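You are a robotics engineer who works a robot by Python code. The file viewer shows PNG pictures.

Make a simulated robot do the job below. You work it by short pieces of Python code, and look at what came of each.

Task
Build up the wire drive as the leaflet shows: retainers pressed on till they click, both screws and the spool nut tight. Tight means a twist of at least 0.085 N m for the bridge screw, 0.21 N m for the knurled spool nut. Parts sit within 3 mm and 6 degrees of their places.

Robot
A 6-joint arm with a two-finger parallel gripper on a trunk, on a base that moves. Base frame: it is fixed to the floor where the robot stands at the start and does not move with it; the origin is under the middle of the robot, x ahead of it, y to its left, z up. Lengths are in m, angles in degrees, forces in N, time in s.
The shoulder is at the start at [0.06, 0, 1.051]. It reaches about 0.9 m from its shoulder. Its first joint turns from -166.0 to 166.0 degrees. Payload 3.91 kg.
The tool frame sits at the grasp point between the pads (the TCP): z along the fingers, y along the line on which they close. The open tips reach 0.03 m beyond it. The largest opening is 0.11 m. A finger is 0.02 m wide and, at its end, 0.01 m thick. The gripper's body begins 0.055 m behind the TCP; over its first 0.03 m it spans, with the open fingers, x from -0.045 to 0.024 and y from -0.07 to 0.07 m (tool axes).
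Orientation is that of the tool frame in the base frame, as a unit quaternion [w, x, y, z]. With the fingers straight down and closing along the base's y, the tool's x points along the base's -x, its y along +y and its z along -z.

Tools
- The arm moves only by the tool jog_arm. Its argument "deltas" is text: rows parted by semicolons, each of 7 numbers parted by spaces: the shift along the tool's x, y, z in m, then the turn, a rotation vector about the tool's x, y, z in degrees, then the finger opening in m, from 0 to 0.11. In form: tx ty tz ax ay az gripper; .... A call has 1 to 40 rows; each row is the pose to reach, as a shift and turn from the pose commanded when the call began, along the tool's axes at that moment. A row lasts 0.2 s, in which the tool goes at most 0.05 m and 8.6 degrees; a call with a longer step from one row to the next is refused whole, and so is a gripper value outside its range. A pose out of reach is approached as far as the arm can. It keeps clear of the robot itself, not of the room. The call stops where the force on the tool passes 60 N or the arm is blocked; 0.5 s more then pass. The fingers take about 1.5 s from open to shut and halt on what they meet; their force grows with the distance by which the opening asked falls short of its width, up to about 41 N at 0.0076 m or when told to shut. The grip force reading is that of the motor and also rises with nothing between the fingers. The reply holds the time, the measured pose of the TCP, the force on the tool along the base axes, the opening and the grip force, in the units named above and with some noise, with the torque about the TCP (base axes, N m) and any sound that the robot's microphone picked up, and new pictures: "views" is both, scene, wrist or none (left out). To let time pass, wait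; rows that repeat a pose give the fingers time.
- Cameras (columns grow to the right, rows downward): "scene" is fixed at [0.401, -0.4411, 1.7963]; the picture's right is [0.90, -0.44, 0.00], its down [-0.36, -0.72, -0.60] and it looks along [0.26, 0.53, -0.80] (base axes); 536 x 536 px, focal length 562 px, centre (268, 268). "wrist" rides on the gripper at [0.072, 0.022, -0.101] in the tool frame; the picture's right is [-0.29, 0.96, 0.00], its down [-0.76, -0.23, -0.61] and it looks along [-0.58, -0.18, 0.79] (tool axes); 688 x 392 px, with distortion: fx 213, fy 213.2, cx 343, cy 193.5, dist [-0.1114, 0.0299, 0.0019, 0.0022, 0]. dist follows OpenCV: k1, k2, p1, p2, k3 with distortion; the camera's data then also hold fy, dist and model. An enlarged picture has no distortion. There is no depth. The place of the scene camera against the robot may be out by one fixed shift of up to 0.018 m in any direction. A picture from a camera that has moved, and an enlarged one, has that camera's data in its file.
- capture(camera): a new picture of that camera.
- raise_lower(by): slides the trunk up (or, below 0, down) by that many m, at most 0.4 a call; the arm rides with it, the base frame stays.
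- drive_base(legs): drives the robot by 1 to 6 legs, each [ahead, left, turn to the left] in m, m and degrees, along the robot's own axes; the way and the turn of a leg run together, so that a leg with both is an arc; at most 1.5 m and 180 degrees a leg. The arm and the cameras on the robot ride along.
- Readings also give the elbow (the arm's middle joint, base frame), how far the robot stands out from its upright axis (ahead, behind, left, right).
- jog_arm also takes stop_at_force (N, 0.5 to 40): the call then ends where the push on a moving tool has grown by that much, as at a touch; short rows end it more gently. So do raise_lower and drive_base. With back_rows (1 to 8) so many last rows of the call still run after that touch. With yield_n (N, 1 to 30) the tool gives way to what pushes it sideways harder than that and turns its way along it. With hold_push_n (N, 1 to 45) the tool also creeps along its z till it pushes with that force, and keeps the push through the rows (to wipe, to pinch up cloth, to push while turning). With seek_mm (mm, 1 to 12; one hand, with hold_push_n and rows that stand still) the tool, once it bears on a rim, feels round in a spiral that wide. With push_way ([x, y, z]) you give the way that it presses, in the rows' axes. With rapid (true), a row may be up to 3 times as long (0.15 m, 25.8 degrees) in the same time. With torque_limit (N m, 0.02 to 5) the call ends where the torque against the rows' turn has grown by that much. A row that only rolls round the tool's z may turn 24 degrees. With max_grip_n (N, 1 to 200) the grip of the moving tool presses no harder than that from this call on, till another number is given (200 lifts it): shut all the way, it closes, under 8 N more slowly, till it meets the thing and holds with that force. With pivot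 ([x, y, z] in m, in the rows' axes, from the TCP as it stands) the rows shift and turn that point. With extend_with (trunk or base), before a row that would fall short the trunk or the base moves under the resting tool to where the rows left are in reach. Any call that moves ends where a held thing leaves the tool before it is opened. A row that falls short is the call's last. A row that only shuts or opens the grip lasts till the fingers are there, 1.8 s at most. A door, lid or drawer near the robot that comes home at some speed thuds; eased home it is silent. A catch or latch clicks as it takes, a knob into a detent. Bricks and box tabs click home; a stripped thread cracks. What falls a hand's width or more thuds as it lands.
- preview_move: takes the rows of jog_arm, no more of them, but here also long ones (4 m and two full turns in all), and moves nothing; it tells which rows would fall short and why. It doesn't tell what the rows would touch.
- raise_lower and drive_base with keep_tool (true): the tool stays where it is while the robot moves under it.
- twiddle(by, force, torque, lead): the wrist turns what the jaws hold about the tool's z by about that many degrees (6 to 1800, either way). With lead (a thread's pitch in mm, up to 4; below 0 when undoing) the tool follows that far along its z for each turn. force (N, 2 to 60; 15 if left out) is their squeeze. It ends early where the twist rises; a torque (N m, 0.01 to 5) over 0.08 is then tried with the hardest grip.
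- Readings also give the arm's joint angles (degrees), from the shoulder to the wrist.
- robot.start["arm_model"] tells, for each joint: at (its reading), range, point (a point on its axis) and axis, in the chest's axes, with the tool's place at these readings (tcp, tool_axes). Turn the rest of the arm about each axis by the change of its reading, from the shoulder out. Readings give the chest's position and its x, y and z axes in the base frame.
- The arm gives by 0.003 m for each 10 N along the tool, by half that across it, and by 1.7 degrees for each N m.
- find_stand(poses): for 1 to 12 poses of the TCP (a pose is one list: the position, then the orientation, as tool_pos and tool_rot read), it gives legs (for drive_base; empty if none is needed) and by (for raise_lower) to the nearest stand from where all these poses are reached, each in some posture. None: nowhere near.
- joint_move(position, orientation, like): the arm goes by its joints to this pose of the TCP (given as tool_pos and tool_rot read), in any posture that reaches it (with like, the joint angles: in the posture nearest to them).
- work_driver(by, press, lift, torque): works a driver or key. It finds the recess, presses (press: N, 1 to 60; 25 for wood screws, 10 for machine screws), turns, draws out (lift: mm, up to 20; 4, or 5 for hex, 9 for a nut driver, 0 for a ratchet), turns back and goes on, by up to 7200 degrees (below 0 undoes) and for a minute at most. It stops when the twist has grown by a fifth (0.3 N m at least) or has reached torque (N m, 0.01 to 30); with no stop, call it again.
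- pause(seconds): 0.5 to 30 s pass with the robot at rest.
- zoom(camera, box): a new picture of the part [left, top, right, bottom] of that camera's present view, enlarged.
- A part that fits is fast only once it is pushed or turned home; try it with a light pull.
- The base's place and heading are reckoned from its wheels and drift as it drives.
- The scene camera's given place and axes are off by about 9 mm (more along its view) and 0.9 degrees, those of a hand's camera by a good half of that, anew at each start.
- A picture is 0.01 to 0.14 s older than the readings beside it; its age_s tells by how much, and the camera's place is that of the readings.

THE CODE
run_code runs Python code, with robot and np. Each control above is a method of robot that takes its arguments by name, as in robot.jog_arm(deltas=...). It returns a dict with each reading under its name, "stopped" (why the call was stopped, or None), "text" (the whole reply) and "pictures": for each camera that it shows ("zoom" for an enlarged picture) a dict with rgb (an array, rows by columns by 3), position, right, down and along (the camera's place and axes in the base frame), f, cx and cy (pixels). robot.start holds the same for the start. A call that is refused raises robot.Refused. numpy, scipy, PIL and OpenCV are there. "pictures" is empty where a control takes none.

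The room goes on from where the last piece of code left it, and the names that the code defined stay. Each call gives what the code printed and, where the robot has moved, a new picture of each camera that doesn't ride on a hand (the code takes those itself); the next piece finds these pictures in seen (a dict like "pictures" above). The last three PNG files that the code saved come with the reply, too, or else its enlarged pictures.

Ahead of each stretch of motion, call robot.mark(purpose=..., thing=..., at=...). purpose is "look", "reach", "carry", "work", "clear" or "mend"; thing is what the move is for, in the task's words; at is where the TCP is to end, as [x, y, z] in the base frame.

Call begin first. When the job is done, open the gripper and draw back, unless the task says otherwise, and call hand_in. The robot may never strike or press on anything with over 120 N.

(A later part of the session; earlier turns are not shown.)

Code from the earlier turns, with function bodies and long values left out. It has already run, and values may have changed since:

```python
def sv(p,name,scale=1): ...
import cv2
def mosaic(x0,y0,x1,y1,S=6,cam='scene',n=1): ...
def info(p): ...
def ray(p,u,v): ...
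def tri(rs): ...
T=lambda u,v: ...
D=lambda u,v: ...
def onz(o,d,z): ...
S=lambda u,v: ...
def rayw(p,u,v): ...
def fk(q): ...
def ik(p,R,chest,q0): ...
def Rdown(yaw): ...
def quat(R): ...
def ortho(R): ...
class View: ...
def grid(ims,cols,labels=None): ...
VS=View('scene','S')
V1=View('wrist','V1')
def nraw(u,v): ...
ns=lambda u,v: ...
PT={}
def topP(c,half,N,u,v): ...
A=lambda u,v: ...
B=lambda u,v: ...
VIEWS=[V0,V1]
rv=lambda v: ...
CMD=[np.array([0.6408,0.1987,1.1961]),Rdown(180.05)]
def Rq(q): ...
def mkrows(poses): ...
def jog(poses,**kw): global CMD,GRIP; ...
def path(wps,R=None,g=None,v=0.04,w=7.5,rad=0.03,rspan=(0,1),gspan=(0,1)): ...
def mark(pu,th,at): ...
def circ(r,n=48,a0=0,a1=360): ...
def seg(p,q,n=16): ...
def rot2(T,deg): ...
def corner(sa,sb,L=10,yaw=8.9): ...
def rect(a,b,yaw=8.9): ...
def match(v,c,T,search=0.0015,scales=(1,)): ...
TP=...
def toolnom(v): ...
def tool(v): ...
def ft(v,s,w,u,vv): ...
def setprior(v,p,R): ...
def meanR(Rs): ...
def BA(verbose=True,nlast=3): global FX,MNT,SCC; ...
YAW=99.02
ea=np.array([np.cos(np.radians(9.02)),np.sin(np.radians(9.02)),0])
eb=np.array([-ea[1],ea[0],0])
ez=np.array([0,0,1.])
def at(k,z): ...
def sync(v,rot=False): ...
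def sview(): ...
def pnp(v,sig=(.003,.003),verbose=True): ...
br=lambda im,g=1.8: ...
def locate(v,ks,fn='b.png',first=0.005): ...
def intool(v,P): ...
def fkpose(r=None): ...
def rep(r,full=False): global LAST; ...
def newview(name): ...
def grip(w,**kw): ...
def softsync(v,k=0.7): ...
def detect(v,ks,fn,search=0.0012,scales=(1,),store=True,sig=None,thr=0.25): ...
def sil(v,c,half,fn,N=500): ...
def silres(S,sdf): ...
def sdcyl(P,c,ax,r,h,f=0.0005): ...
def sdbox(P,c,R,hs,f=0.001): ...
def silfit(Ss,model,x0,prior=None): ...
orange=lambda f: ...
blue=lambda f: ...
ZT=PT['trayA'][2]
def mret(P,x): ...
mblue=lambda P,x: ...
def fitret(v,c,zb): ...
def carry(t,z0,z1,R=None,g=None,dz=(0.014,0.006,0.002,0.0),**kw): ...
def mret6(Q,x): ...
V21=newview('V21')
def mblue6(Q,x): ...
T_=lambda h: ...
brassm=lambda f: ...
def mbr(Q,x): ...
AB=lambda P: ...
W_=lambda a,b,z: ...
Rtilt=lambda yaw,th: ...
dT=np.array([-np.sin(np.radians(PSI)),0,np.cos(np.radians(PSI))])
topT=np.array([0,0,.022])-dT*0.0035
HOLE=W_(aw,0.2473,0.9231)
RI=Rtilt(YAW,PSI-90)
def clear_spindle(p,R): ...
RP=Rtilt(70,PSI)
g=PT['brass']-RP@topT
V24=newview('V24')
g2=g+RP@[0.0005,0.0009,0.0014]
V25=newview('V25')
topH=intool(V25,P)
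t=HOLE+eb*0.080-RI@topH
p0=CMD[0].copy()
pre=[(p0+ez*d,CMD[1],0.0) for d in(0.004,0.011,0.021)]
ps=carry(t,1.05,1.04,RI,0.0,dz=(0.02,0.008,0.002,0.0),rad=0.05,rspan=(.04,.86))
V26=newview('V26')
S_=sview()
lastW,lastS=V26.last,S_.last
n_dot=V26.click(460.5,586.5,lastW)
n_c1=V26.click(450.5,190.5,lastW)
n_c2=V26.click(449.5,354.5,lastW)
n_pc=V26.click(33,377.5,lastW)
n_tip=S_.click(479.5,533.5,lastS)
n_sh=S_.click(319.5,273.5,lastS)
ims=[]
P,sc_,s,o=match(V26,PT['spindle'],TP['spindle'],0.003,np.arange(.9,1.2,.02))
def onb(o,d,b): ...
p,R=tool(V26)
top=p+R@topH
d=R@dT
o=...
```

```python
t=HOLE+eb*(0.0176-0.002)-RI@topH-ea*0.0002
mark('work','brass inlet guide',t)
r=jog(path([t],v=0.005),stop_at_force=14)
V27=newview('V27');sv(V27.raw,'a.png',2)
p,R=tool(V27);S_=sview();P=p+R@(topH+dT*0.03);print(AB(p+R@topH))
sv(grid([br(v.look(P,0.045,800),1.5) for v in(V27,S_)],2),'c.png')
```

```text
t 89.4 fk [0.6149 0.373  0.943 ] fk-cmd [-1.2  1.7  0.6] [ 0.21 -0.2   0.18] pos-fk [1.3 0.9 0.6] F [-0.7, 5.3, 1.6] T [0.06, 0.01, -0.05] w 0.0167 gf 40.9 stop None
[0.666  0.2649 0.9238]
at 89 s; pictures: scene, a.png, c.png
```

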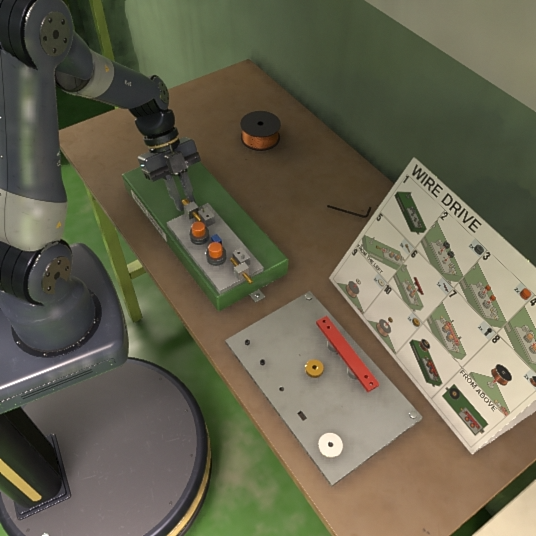

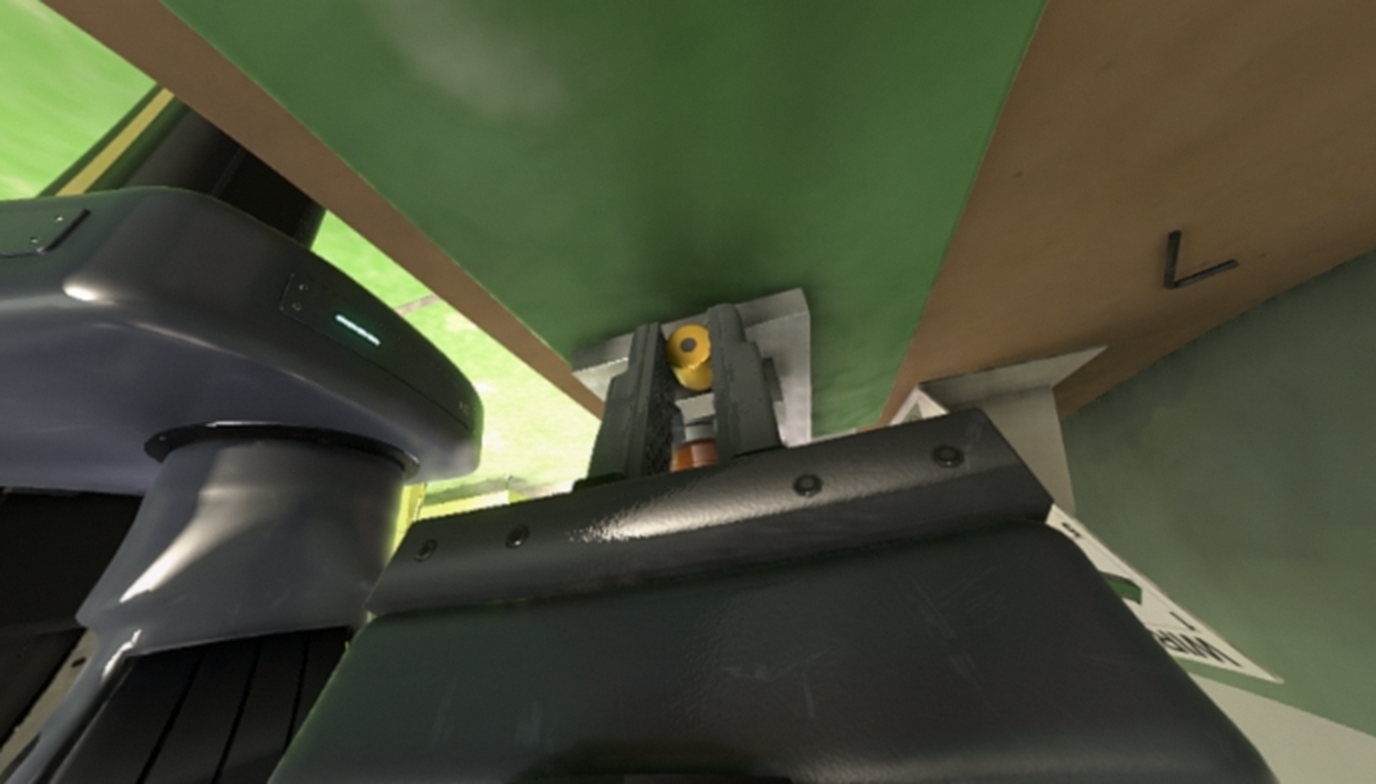

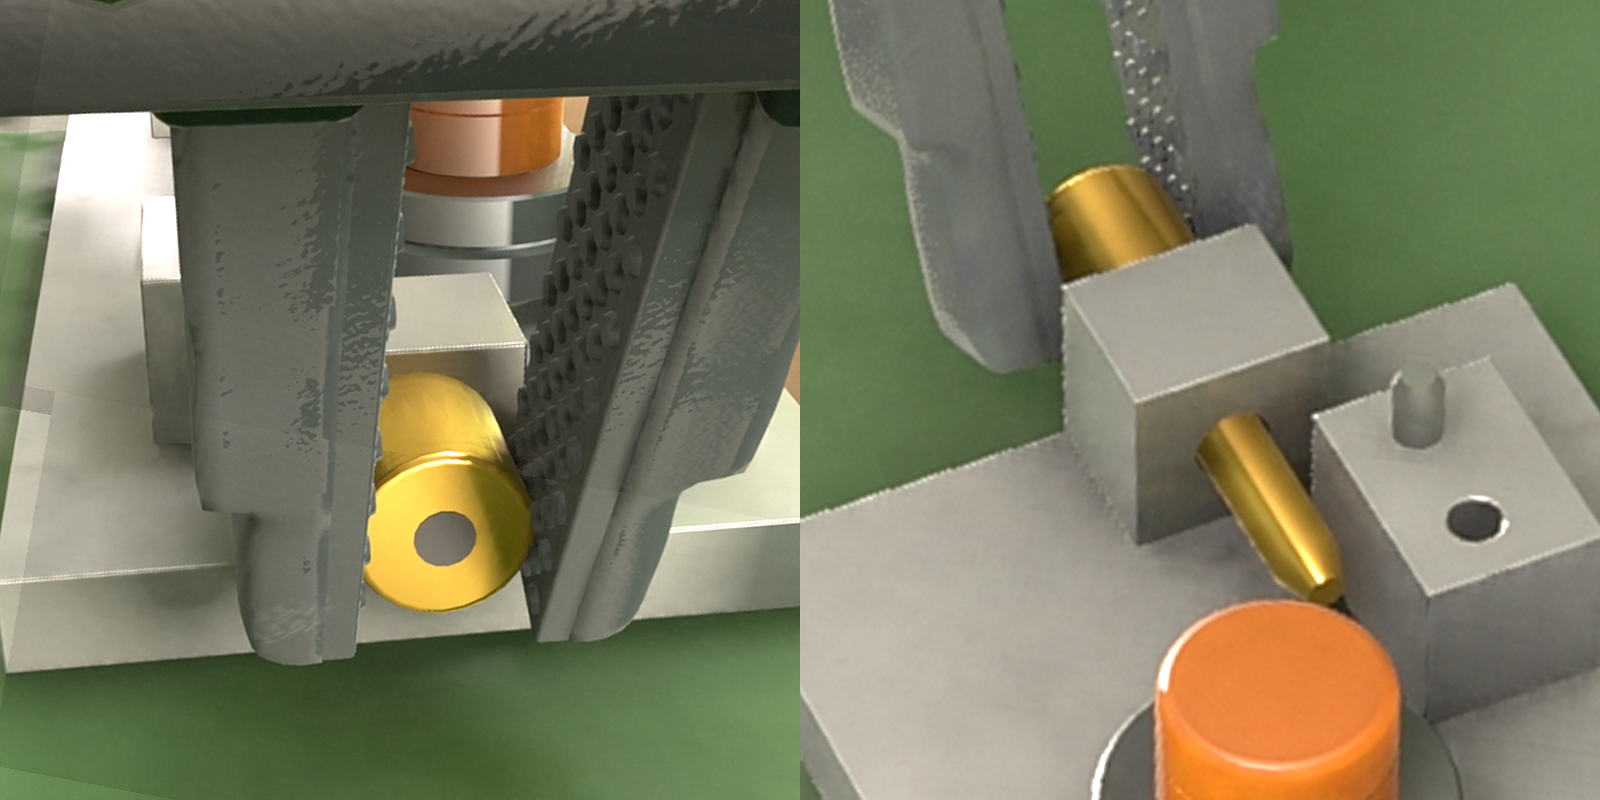

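```python
print('tip',AB(onz(*S_.ray(S_.click(525.5,588.5)),0.9231)))
BC=sum(PT[f'brH{i}'] for i in range(4))/4;db=PT['brH0']-PT['brH3'];db/=np.linalg.norm(db);da=np.cross(db,ez);BY=np.degrees(np.arctan2(db[1],db[0]));print(BC,BY)
ims=[]
for v,z in[(V24,ZT),(V21,ZT),(VS,ZT),(VS,BC[2])]:
    im=br(v.top(at(BC,z),0.09,1440,-db,-da),1.5)[520:920].copy();im[200,::4]=255;im[::4,720]=255
    if z==ZT:
        for s in(-1,1): cv2.circle(im,(720+s*255,200),120,(0,255,0),1)
    ims.append(im)
sv(grid(ims,1),'a.png')
MID=(PT['pin1']+PT['pin2']+PT['hole1']+PT['hole2'])/4;print(AB(MID))
im=br(V1.top(at(MID,PT['hole1'][2]),0.09,1440,-eb,-ea),1.2)[420:1020].copy();im[300,::4]=255;im[::4,720]=255
for s in(-1,1): cv2.circle(im,(720+s*255,300),120,(0,255,0),1)
sv(im,'b.png')
```

```text
tip [0.6671 0.2037 0.9231]
[ 0.7587 -0.0678  0.8883] 95.10540398216267
[0.6824 0.1397 0.9379]
at 89 s; pictures: a.png, b.png
```

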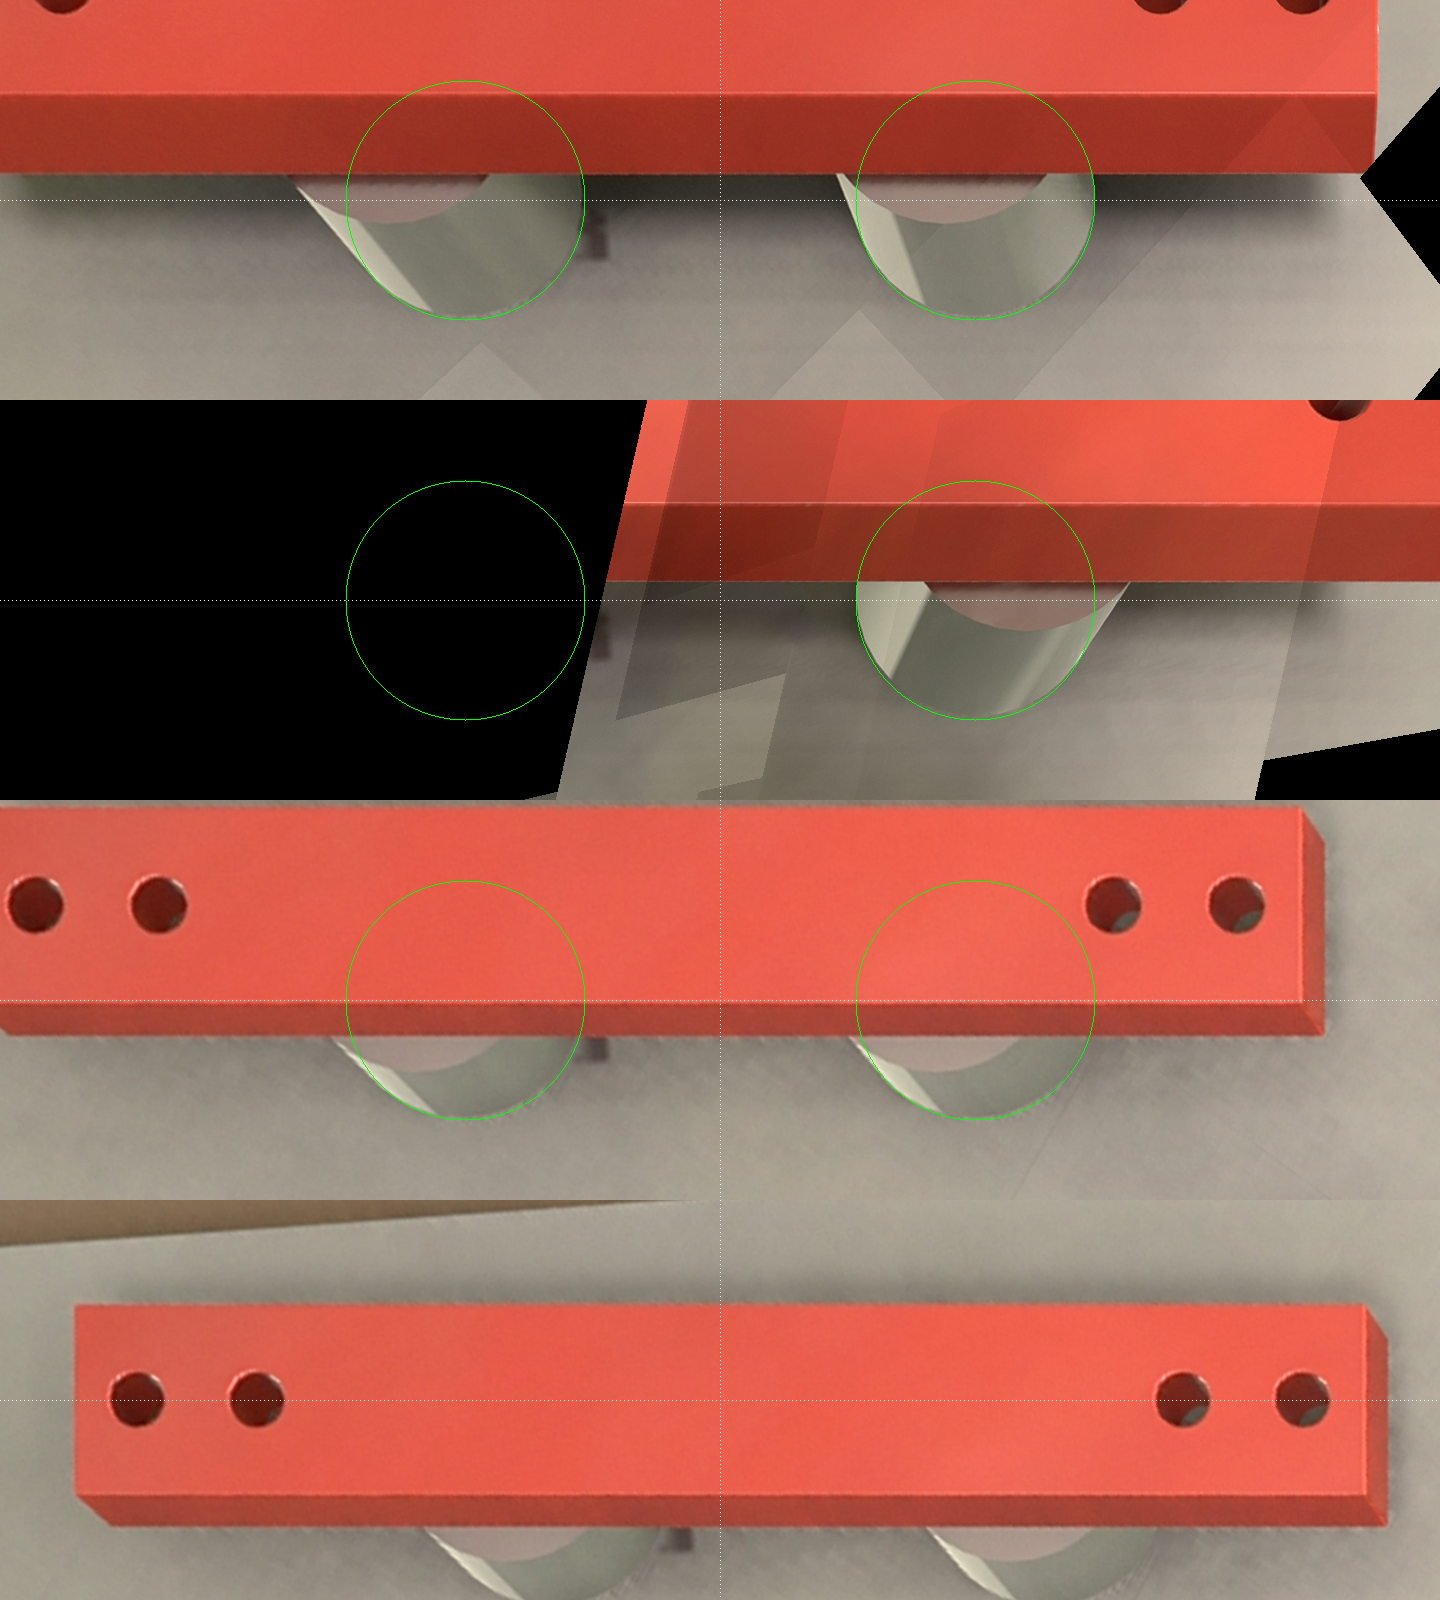

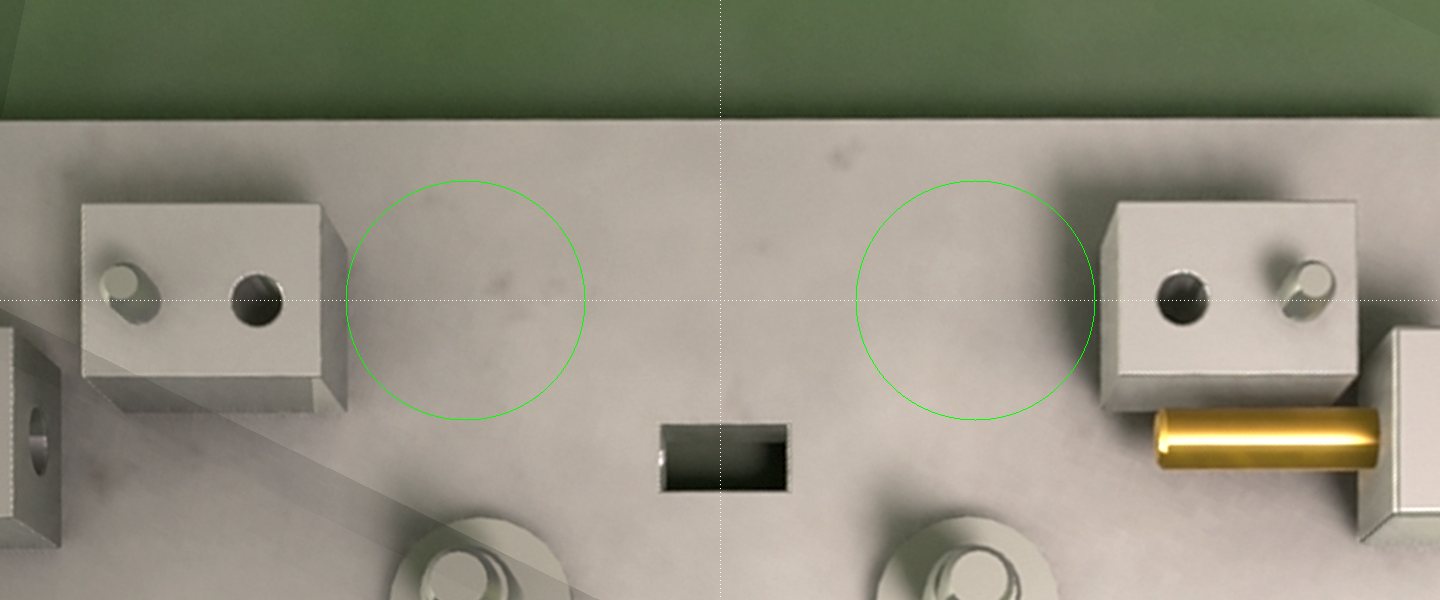

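```python
r=jog(path([CMD[0]-eb*0.003],v=0.001),stop_at_force=22)
V28=newview('V28')
p,R=tool(V28);S_=sview();print(AB(p+R@topH))
sv(grid([br(v.look(P,0.045,800),1.5) for v in(V28,S_)],2),'c.png')
```

```text
t 90.6 fk [0.6149 0.3713 0.9432] fk-cmd [-1.7  2.9  0.8] [ 0.77 -0.23  0.19] pos-fk [1.3 2.5 0.6] F [-2.5, 15.6, -0.9] T [0.29, 0.04, 0.01] w 0.0167 gf 40.7 stop None
[0.6657 0.2638 0.9239]
at 91 s; pictures: scene, c.png
```

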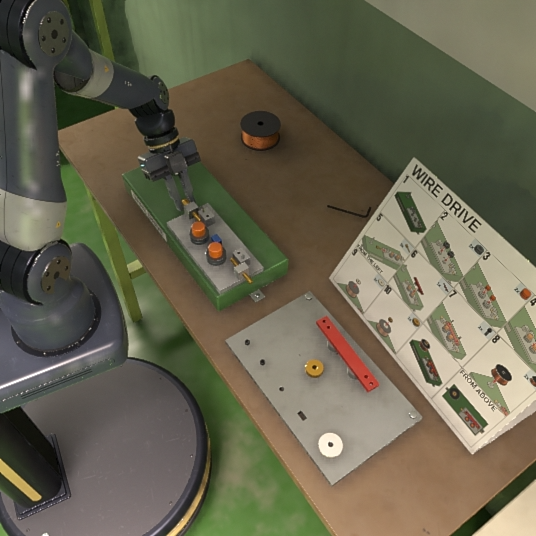

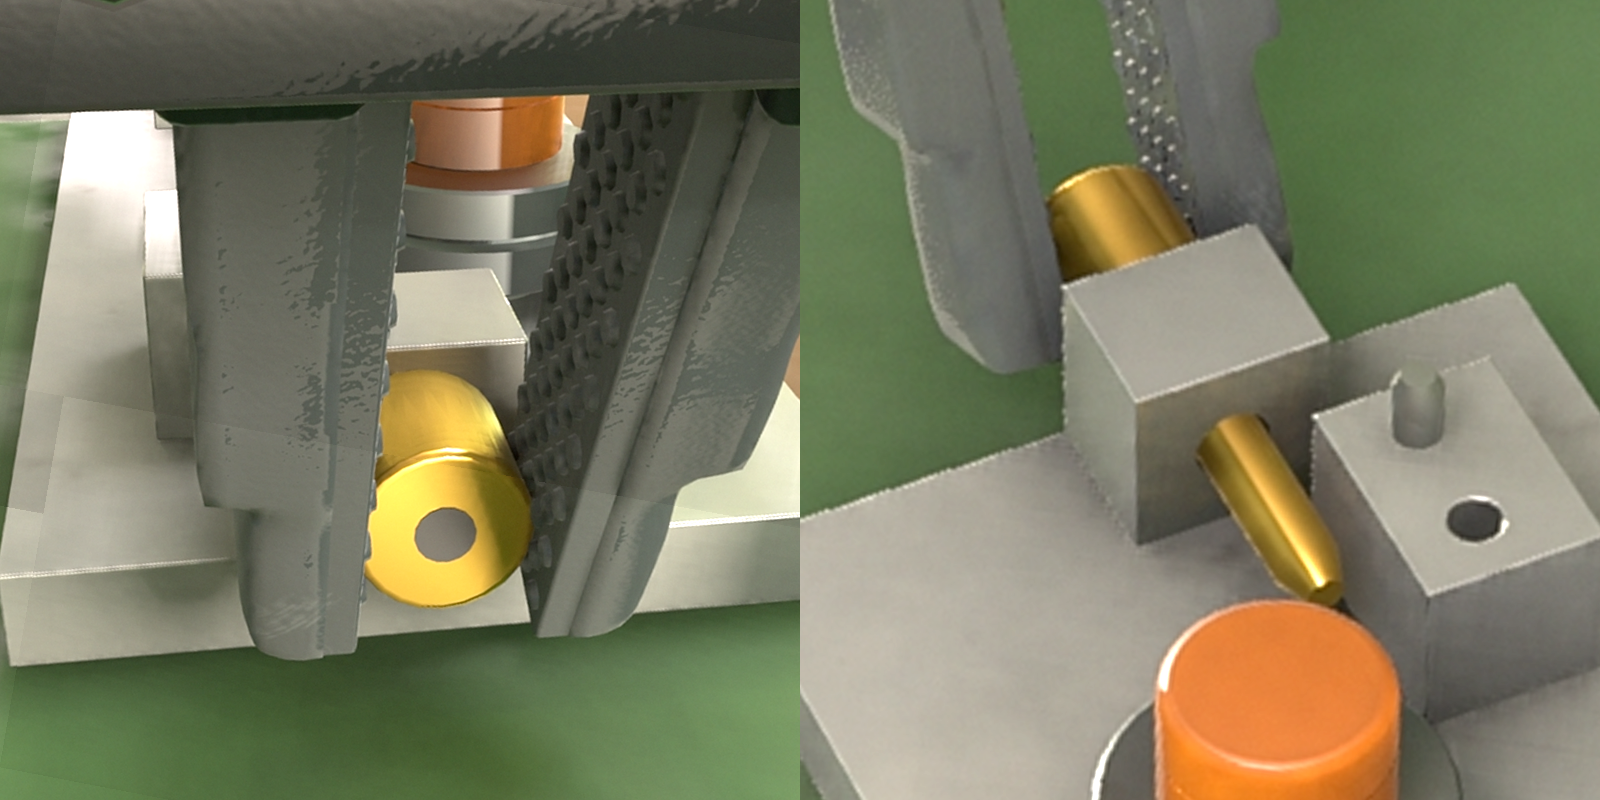

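```python
lw,ls=V28.last,S_.last
PT['_c1']=W_(0.6550,0.2474,0.9349);PT['_c2']=W_(0.6550,0.2277,0.9349)
V28.obs={'_c1':(V28.click(527.5,341.5,lw),0.001),'_c2':(V28.click(491.5,269.5,lw),0.001),'plateC':(V28.click(0,577.5,lw),0.002)}
pnp(V28,sig=(.003,.0015));p,R=tool(V28);print(AB(p+R@topH))
PT.pop('_c1');PT.pop('_c2')
o,dd=V28.ray(V28.click(446,535,lw));print('dot',[AB(onz(o,dd,z)) for z in(0.9228,0.9231,0.9234)])
print('tip',[AB(onz(*S_.ray(S_.click(526.5,590.5,ls)),z)) for z in(0.9228,0.9231,0.9234)])
ims=[]
for gap in(0,0.0012):
    for v,l in((V28,lw),(S_,ls)):
        c=HOLE+eb*0.005;im=br(v.look(c,0.022,700),1.3).copy();c,half,N,ex,ey=v.last
        for bb in(gap,gap+0.0176):
            for a in np.radians(np.arange(0,360,6)):
                X=HOLE+eb*(bb+0.0001)+0.0088*(ea*np.cos(a)+ez*np.sin(a));d=X-v.t;nn=np.cross(ex,ey);Y=v.t+d*((c-v.t)@nn)/(d@nn)-c
                cv2.circle(im,(int(N/2+Y@ex*N/2/half),int(N/2+Y@ey*N/2/half)),1,(0,255,255),-1)
        ims.append(im)
sv(grid(ims,2),'a.png')
```

```text
pnp V28 tool [0.6157 0.3738 0.9431] d [ 0.58  1.9  -0.24] [ 0.   -0.02 -0.01] sd [0.13 0.83 0.4 ] {'_c1': 0.3, '_c2': 0.3, 'plateC': 0.9}
[0.6666 0.2656 0.9237]
dot [array([0.6655, 0.2625, 0.9228]), array([0.6656, 0.263 , 0.9231]), array([0.6657, 0.2634, 0.9234])]
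tip [array([0.6672, 0.2036, 0.9228]), array([0.6671, 0.2033, 0.9231]), array([0.6669, 0.2031, 0.9234])]
at 91 s; pictures: a.png
```

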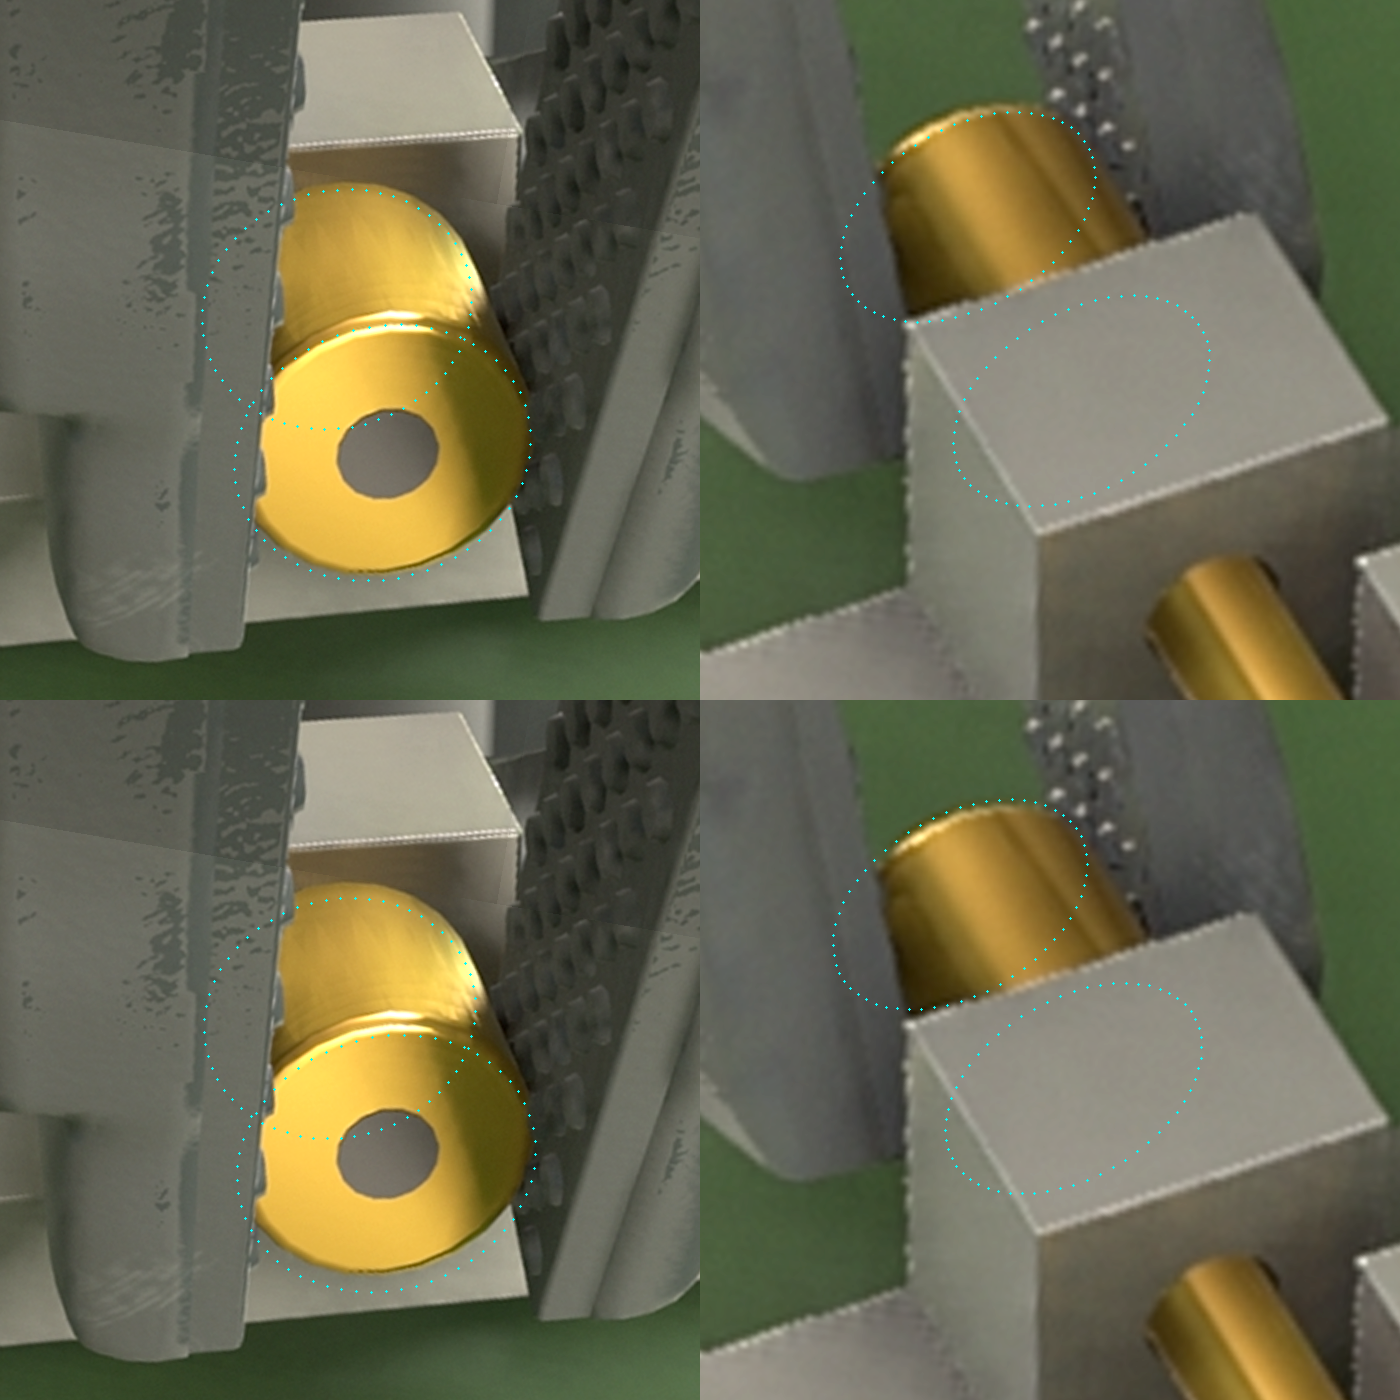

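```python
c=CMD[0]+eb*0.0037;mark('clear','brass inlet guide',c)
r=jog([(CMD[0]+eb*0.003,RI,0.0),(c,RI,0.0),(c,RI,0.038)])
RB=Rdown(BY);g=at(BC,BC[2]+0.0212);mark('reach','bridge',g)
ps=carry(g,1.05,1.0,RB,0.040,dz=(0.022,0.008,0.002,0.0),rad=0.045,rspan=(.1,.8));ps=[(a,b,0.038) for a,b,_ in ps]
r=jog(ps)
V29=newview('V29');sv(V29.raw,'a.png',2)
locate(V29,['nut','s1','s2','brH0','brH1','brH2','trayA','washer'])
e=intool(V29,BC);print(e*1000)
S_=sview();sv(S_.look(PT['inlet']-0.012*ez,0.05,800),'c.png')
```

```text
t 91.9 fk [0.6162 0.3709 0.9428] fk-cmd [ 0.1 -1.1  0.4] [0.1  0.03 0.1 ] pos-fk [ 0.8 -0.1 -0.3] F [0.2, -0.6, 0.7] T [0.04, -0.02, -0.04] w 0.0386 gf 0.0 stop None
t 96.4 fk [ 0.7582 -0.0674  0.9097] fk-cmd [-0.5  0.3  0.2] [-0.    0.11  0.32] pos-fk [-0.1 -0.5  0.1] F [-0.9, -0.2, -0.2] T [-0.02, 0.0, 0.02] w 0.0386 gf 0.0 stop None
pnp V29 tool [ 0.7584 -0.0681  0.9101] d [ 0.29 -0.04  0.15] [-0.06  0.04 -0.01] sd [0.06 0.06 0.16] {'nut': 0.6, 's1': 0.4, 's2': 0.2, 'brH0': 0.3, 'brH1': 0.5, 'brH2': 0.6, 'trayA': 0.1}
[ 0.2833  0.3649 21.7757]
at 96 s; pictures: scene, a.png, b.png, c.png
```

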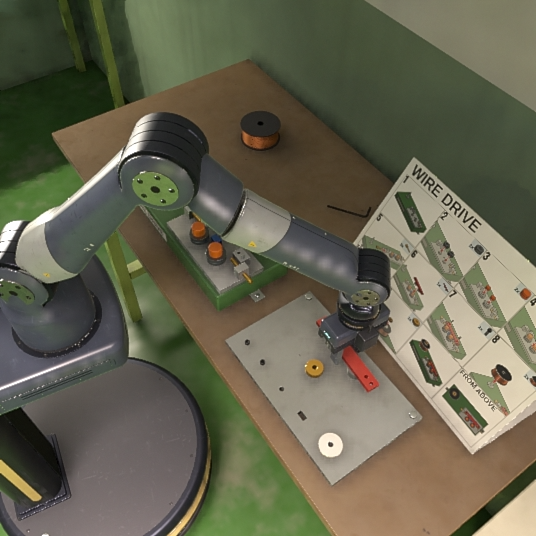

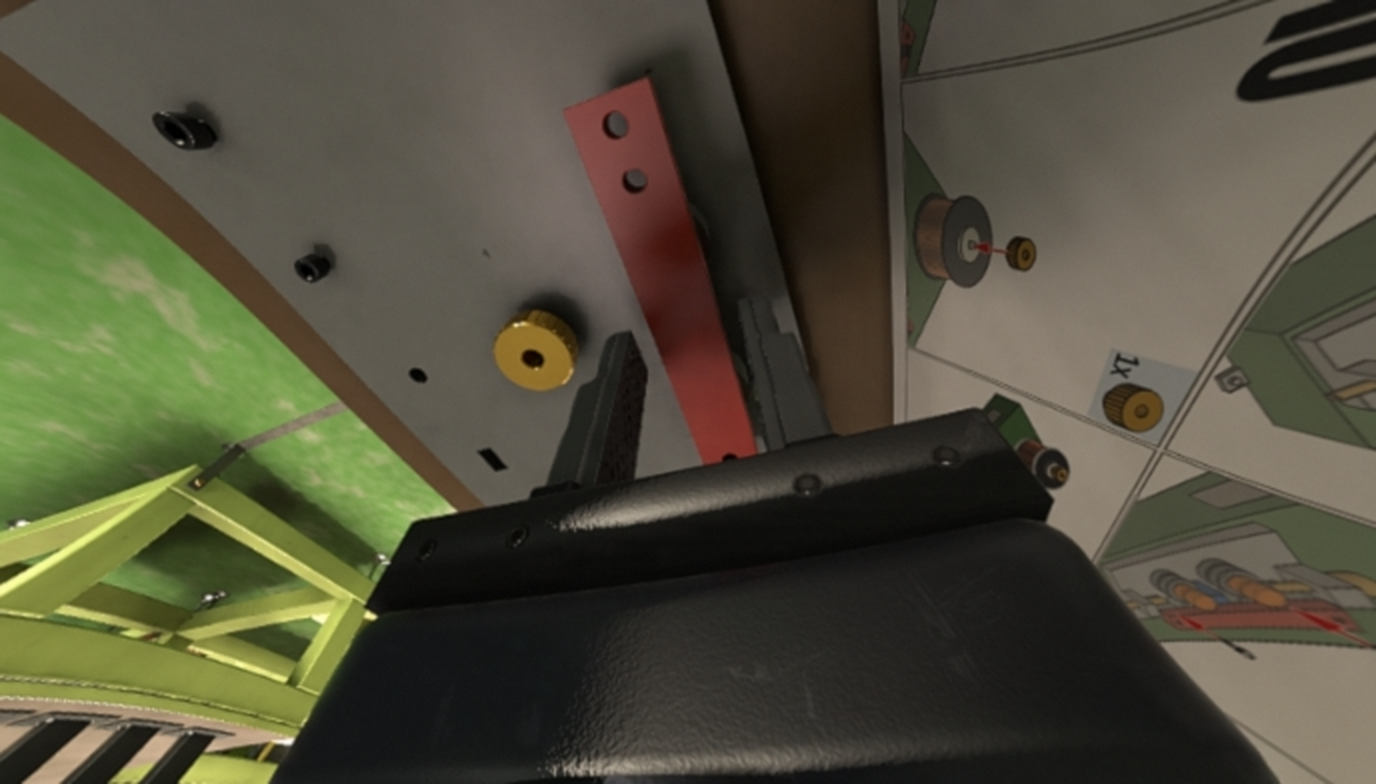

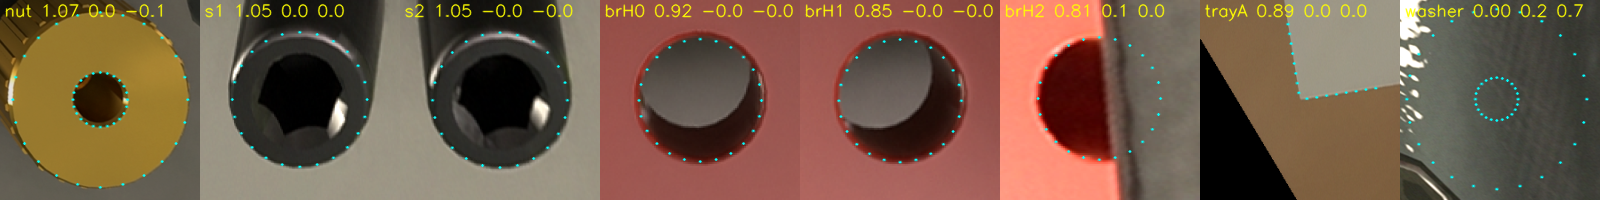

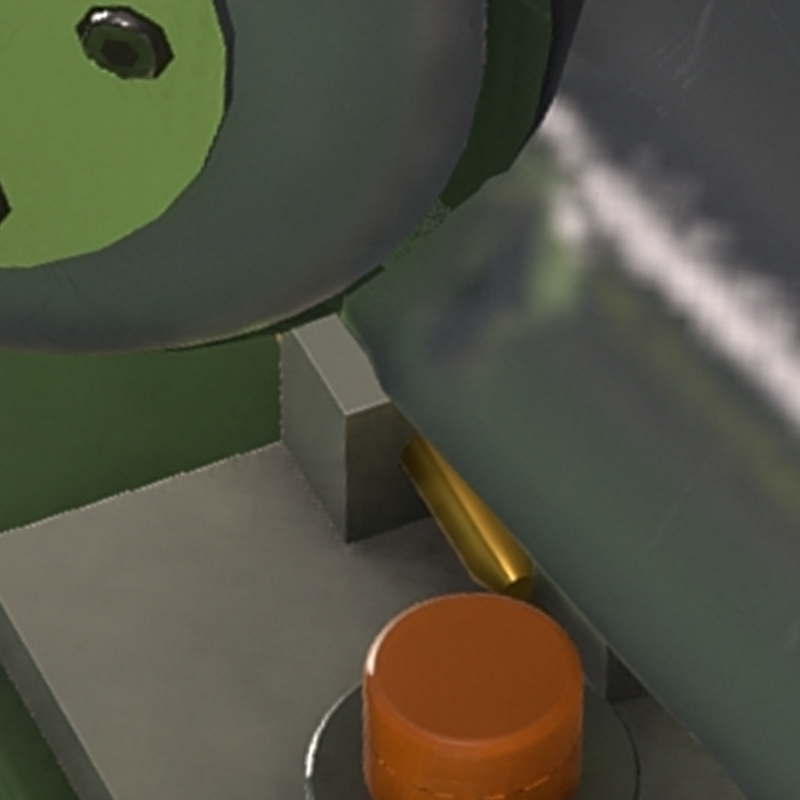

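```python
print('tip',AB(onz(*S_.ray(S_.click(519,587)),0.9231)))
VIEWS.append(V29)
r=grip(0.0,max_grip_n=40)
V30=newview('V30');locate(V30,['nut','s1','s2','trayA'])
HB=[intool(V30,match(V30,PT[k],TP[k],0.003)[0]) for k in('brH0','brH1','brH2')];print(np.array(HB)*1000)
assert 0.021<r['grip_width']<0.026
HELD=(HB[1]+HB[2])/2;dv=HB[0]-HB[2];dy=np.degrees(np.arctan2(dv[1],dv[0]));print(dy)
RB=Rdown(YAW+dy-0.15)
MID=(PT['pin1']+PT['pin2']+PT['hole1']+PT['hole2'])/4
t=at(MID,0.9635)-RB@HELD+ea*0.0005
mark('carry','bridge',t-0.0205*ez)
r=jog(carry(t,1.02,1.045,RB,rad=0.035,v=0.035))
V31=newview('V31');sv(V31.raw,'a.png',2)
locate(V31,['plateA','plateC','inlet','plateD','plateB'])
p,R=tool(V31);S_=sview()
ims=[];HH=HB+[HB[2]+HB[1]-HB[0]]
for h,k in zip(HH,('pin1','hole1','hole2','pin2')):
    for v in(V31,S_):
        P,sc_,s,o=match(v,p+R@h,TP['brH0'],0.003);ims.append(o);print(k,v.cam,round(sc_,2),AB(P-PT[k])*1000,(P-p-R@h)*1000)
sv(grid(ims,8),'c.png')
```

```text
tip [0.667  0.2028 0.9231]
t 97.8 fk [ 0.7574 -0.0658  0.9096] fk-cmd [-1.3  2.   0.1] [-0.    0.11  0.22] pos-fk [ 1.  -1.8 -0.2] F [-0.5, 0.8, 0.5] T [0.06, -0.01, -0.02] w 0.0236 gf 41.1 stop None
    mean force: [0.15, 0.28, -0.15]
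pnp V30 tool [ 0.7574 -0.0666  0.9093] d [-0.27 -0.24 -0.46] [0.02 0.03 0.  ] sd [0.2  0.22 0.33] {'nut': 0.0, 's1': 0.1, 's2': 0.0, 'trayA': 0.1}
[[ 72.8678  -0.2547  20.9951]
 [ 57.9811  -0.2951  21.0001]
 [-57.5291  -0.2252  21.0273]]
-0.01294141927405674
t 102.4 fk [0.6526 0.2444 0.984 ] fk-cmd [-0.3 -0.5 -0.5] [ 0.11 -0.12 -0.14] pos-fk [ 0.3 -0.4  0.8] F [0.3, -0.7, -2.9] T [-0.03, 0.0, -0.01] w 0.0236 gf 40.8 stop None
pnp V31 tool [0.6531 0.2439 0.9847] d [ 0.38 -0.36  0.47] [ 0.03  0.01 -0.06] sd [0.26 0.17 0.85] {'plateA': 0.1, 'inlet': 0.1}
pin1 wrist 0.8 [ 1.2256 -1.0124 21.3436] [ 0.0079  0.049  -0.    ]
pin1 scene 0.07 [-0.4116  0.9226 21.3436] [-1.9125  1.7035 -0.    ]
hole1 wrist 0.83 [ 1.134  -1.107  30.4309] [ 0.0829  0.0011 -0.    ]
hole1 scene 0.15 [-0.0661 -2.5805 30.4309] [-0.8713 -1.6423 -0.    ]
hole2 wrist 0.58 [ 0.0673 -0.9966 30.2469] [ 0.0119 -0.0949 -0.    ]
hole2 scene 1.05 [-0.298  -1.1351 30.2469] [-0.3272 -0.2891 -0.    ]
pin2 wrist 0 [ 2.6902 -2.2554 21.1088] [ 3. -1.  0.]
pin2 scene 1.08 [-0.4431 -1.1078 21.1088] [-0.2745 -0.3579  0.    ]
at 102 s; pictures: scene, a.png, b.png, c.png
```

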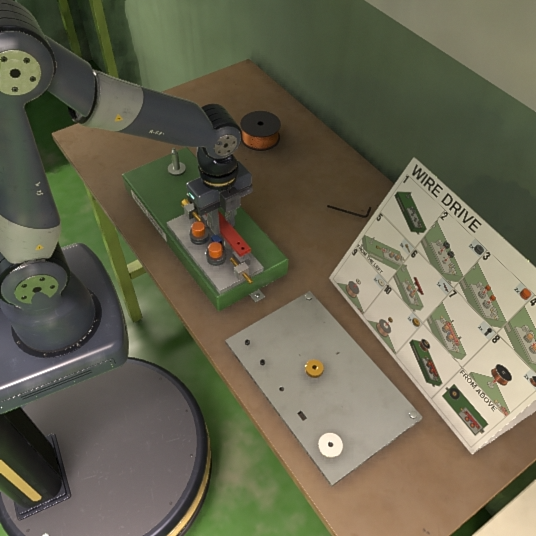

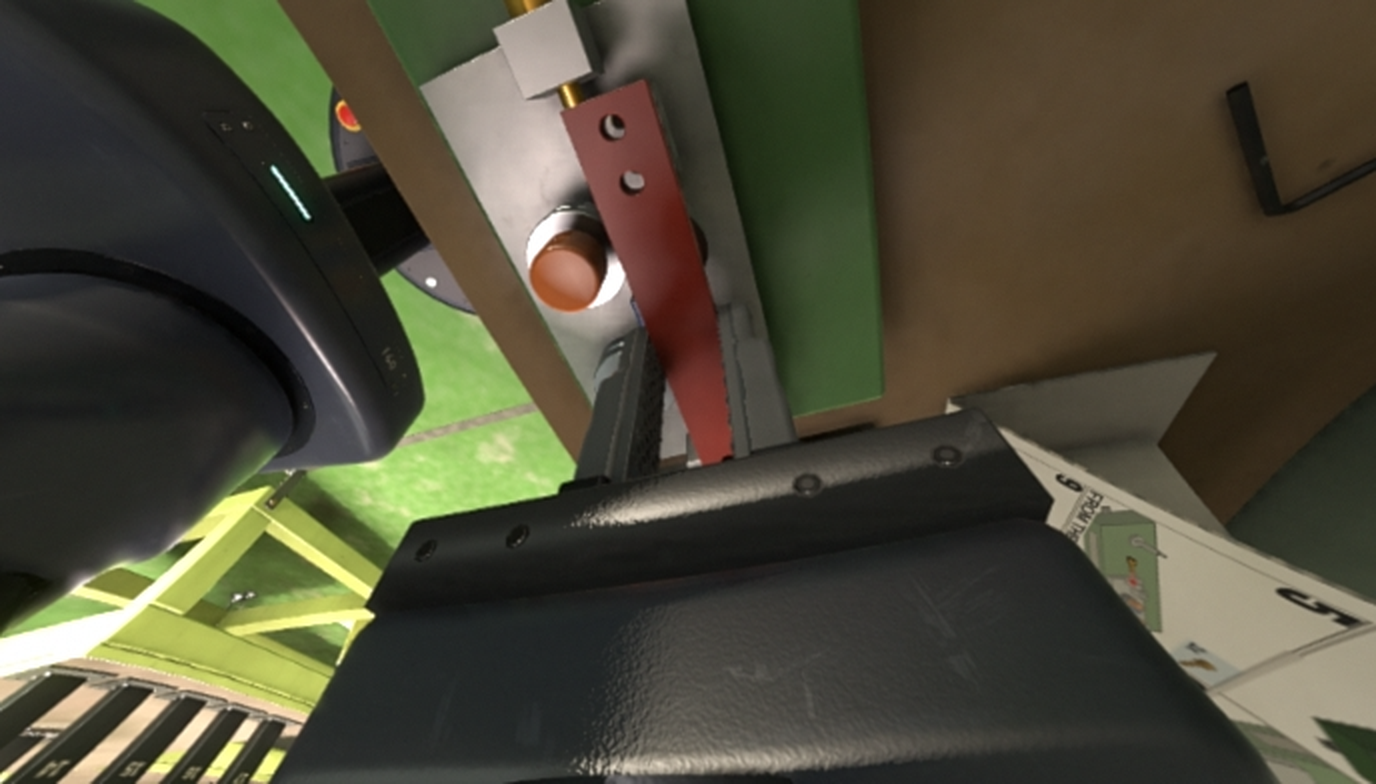

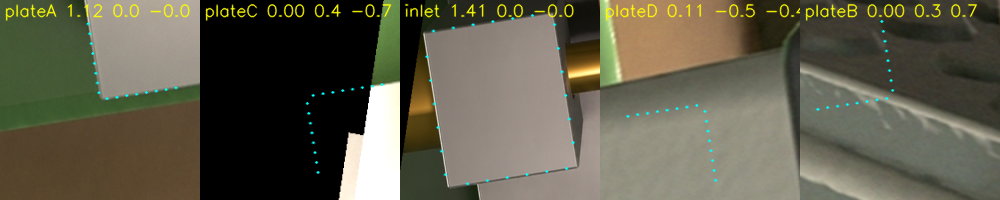

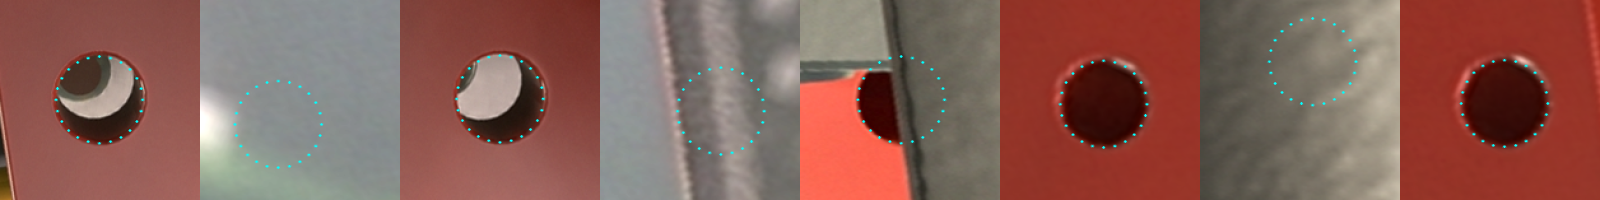

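```python
RB=Rdown(YAW+0.25)
T_=lambda z:at(MID,z)-RB@HELD
ps=[(T_(z)+ea*a*1e-3+eb*b*1e-3,RB,0.0) for z,a,b in[(0.9595,.5,.7),(0.9555,.3,.6),(0.9525,.1,.55),(0.9495,0,.5),(0.9465,0,.4),(0.9435,0,.3),(0.9408,0,.3)]]
r=jog(ps,stop_at_force=12)
V32=newview('V32');sv(V32.raw,'a.png',2)
locate(V32,['plateA','inlet','pin1'])
p,R=tool(V32);S_=sview();print(p+R@HELD)
sv(S_.look(at(MID,0.935),0.09,1100),'c.png')
```

```text
t 104.0 fk [0.6526 0.245  0.9643] fk-cmd [ 0.3 -0.1  2.5] [ 0.11 -0.12 -0.06] pos-fk [ 0.1 -1.6 -1.5] F [0.1, 1.0, 5.5] T [0.23, 0.12, 0.09] w 0.0236 gf 40.8 stop None
pnp V32 tool [0.6523 0.2447 0.9646] d [-0.47 -0.04  0.32] [-0.    0.02 -0.09] sd [0.15 0.08 0.52] {'plateA': 0.1, 'inlet': 0.6, 'pin1': 0.5}
[0.6521 0.2449 0.9436]
at 104 s; pictures: scene, a.png, b.png, c.png
```

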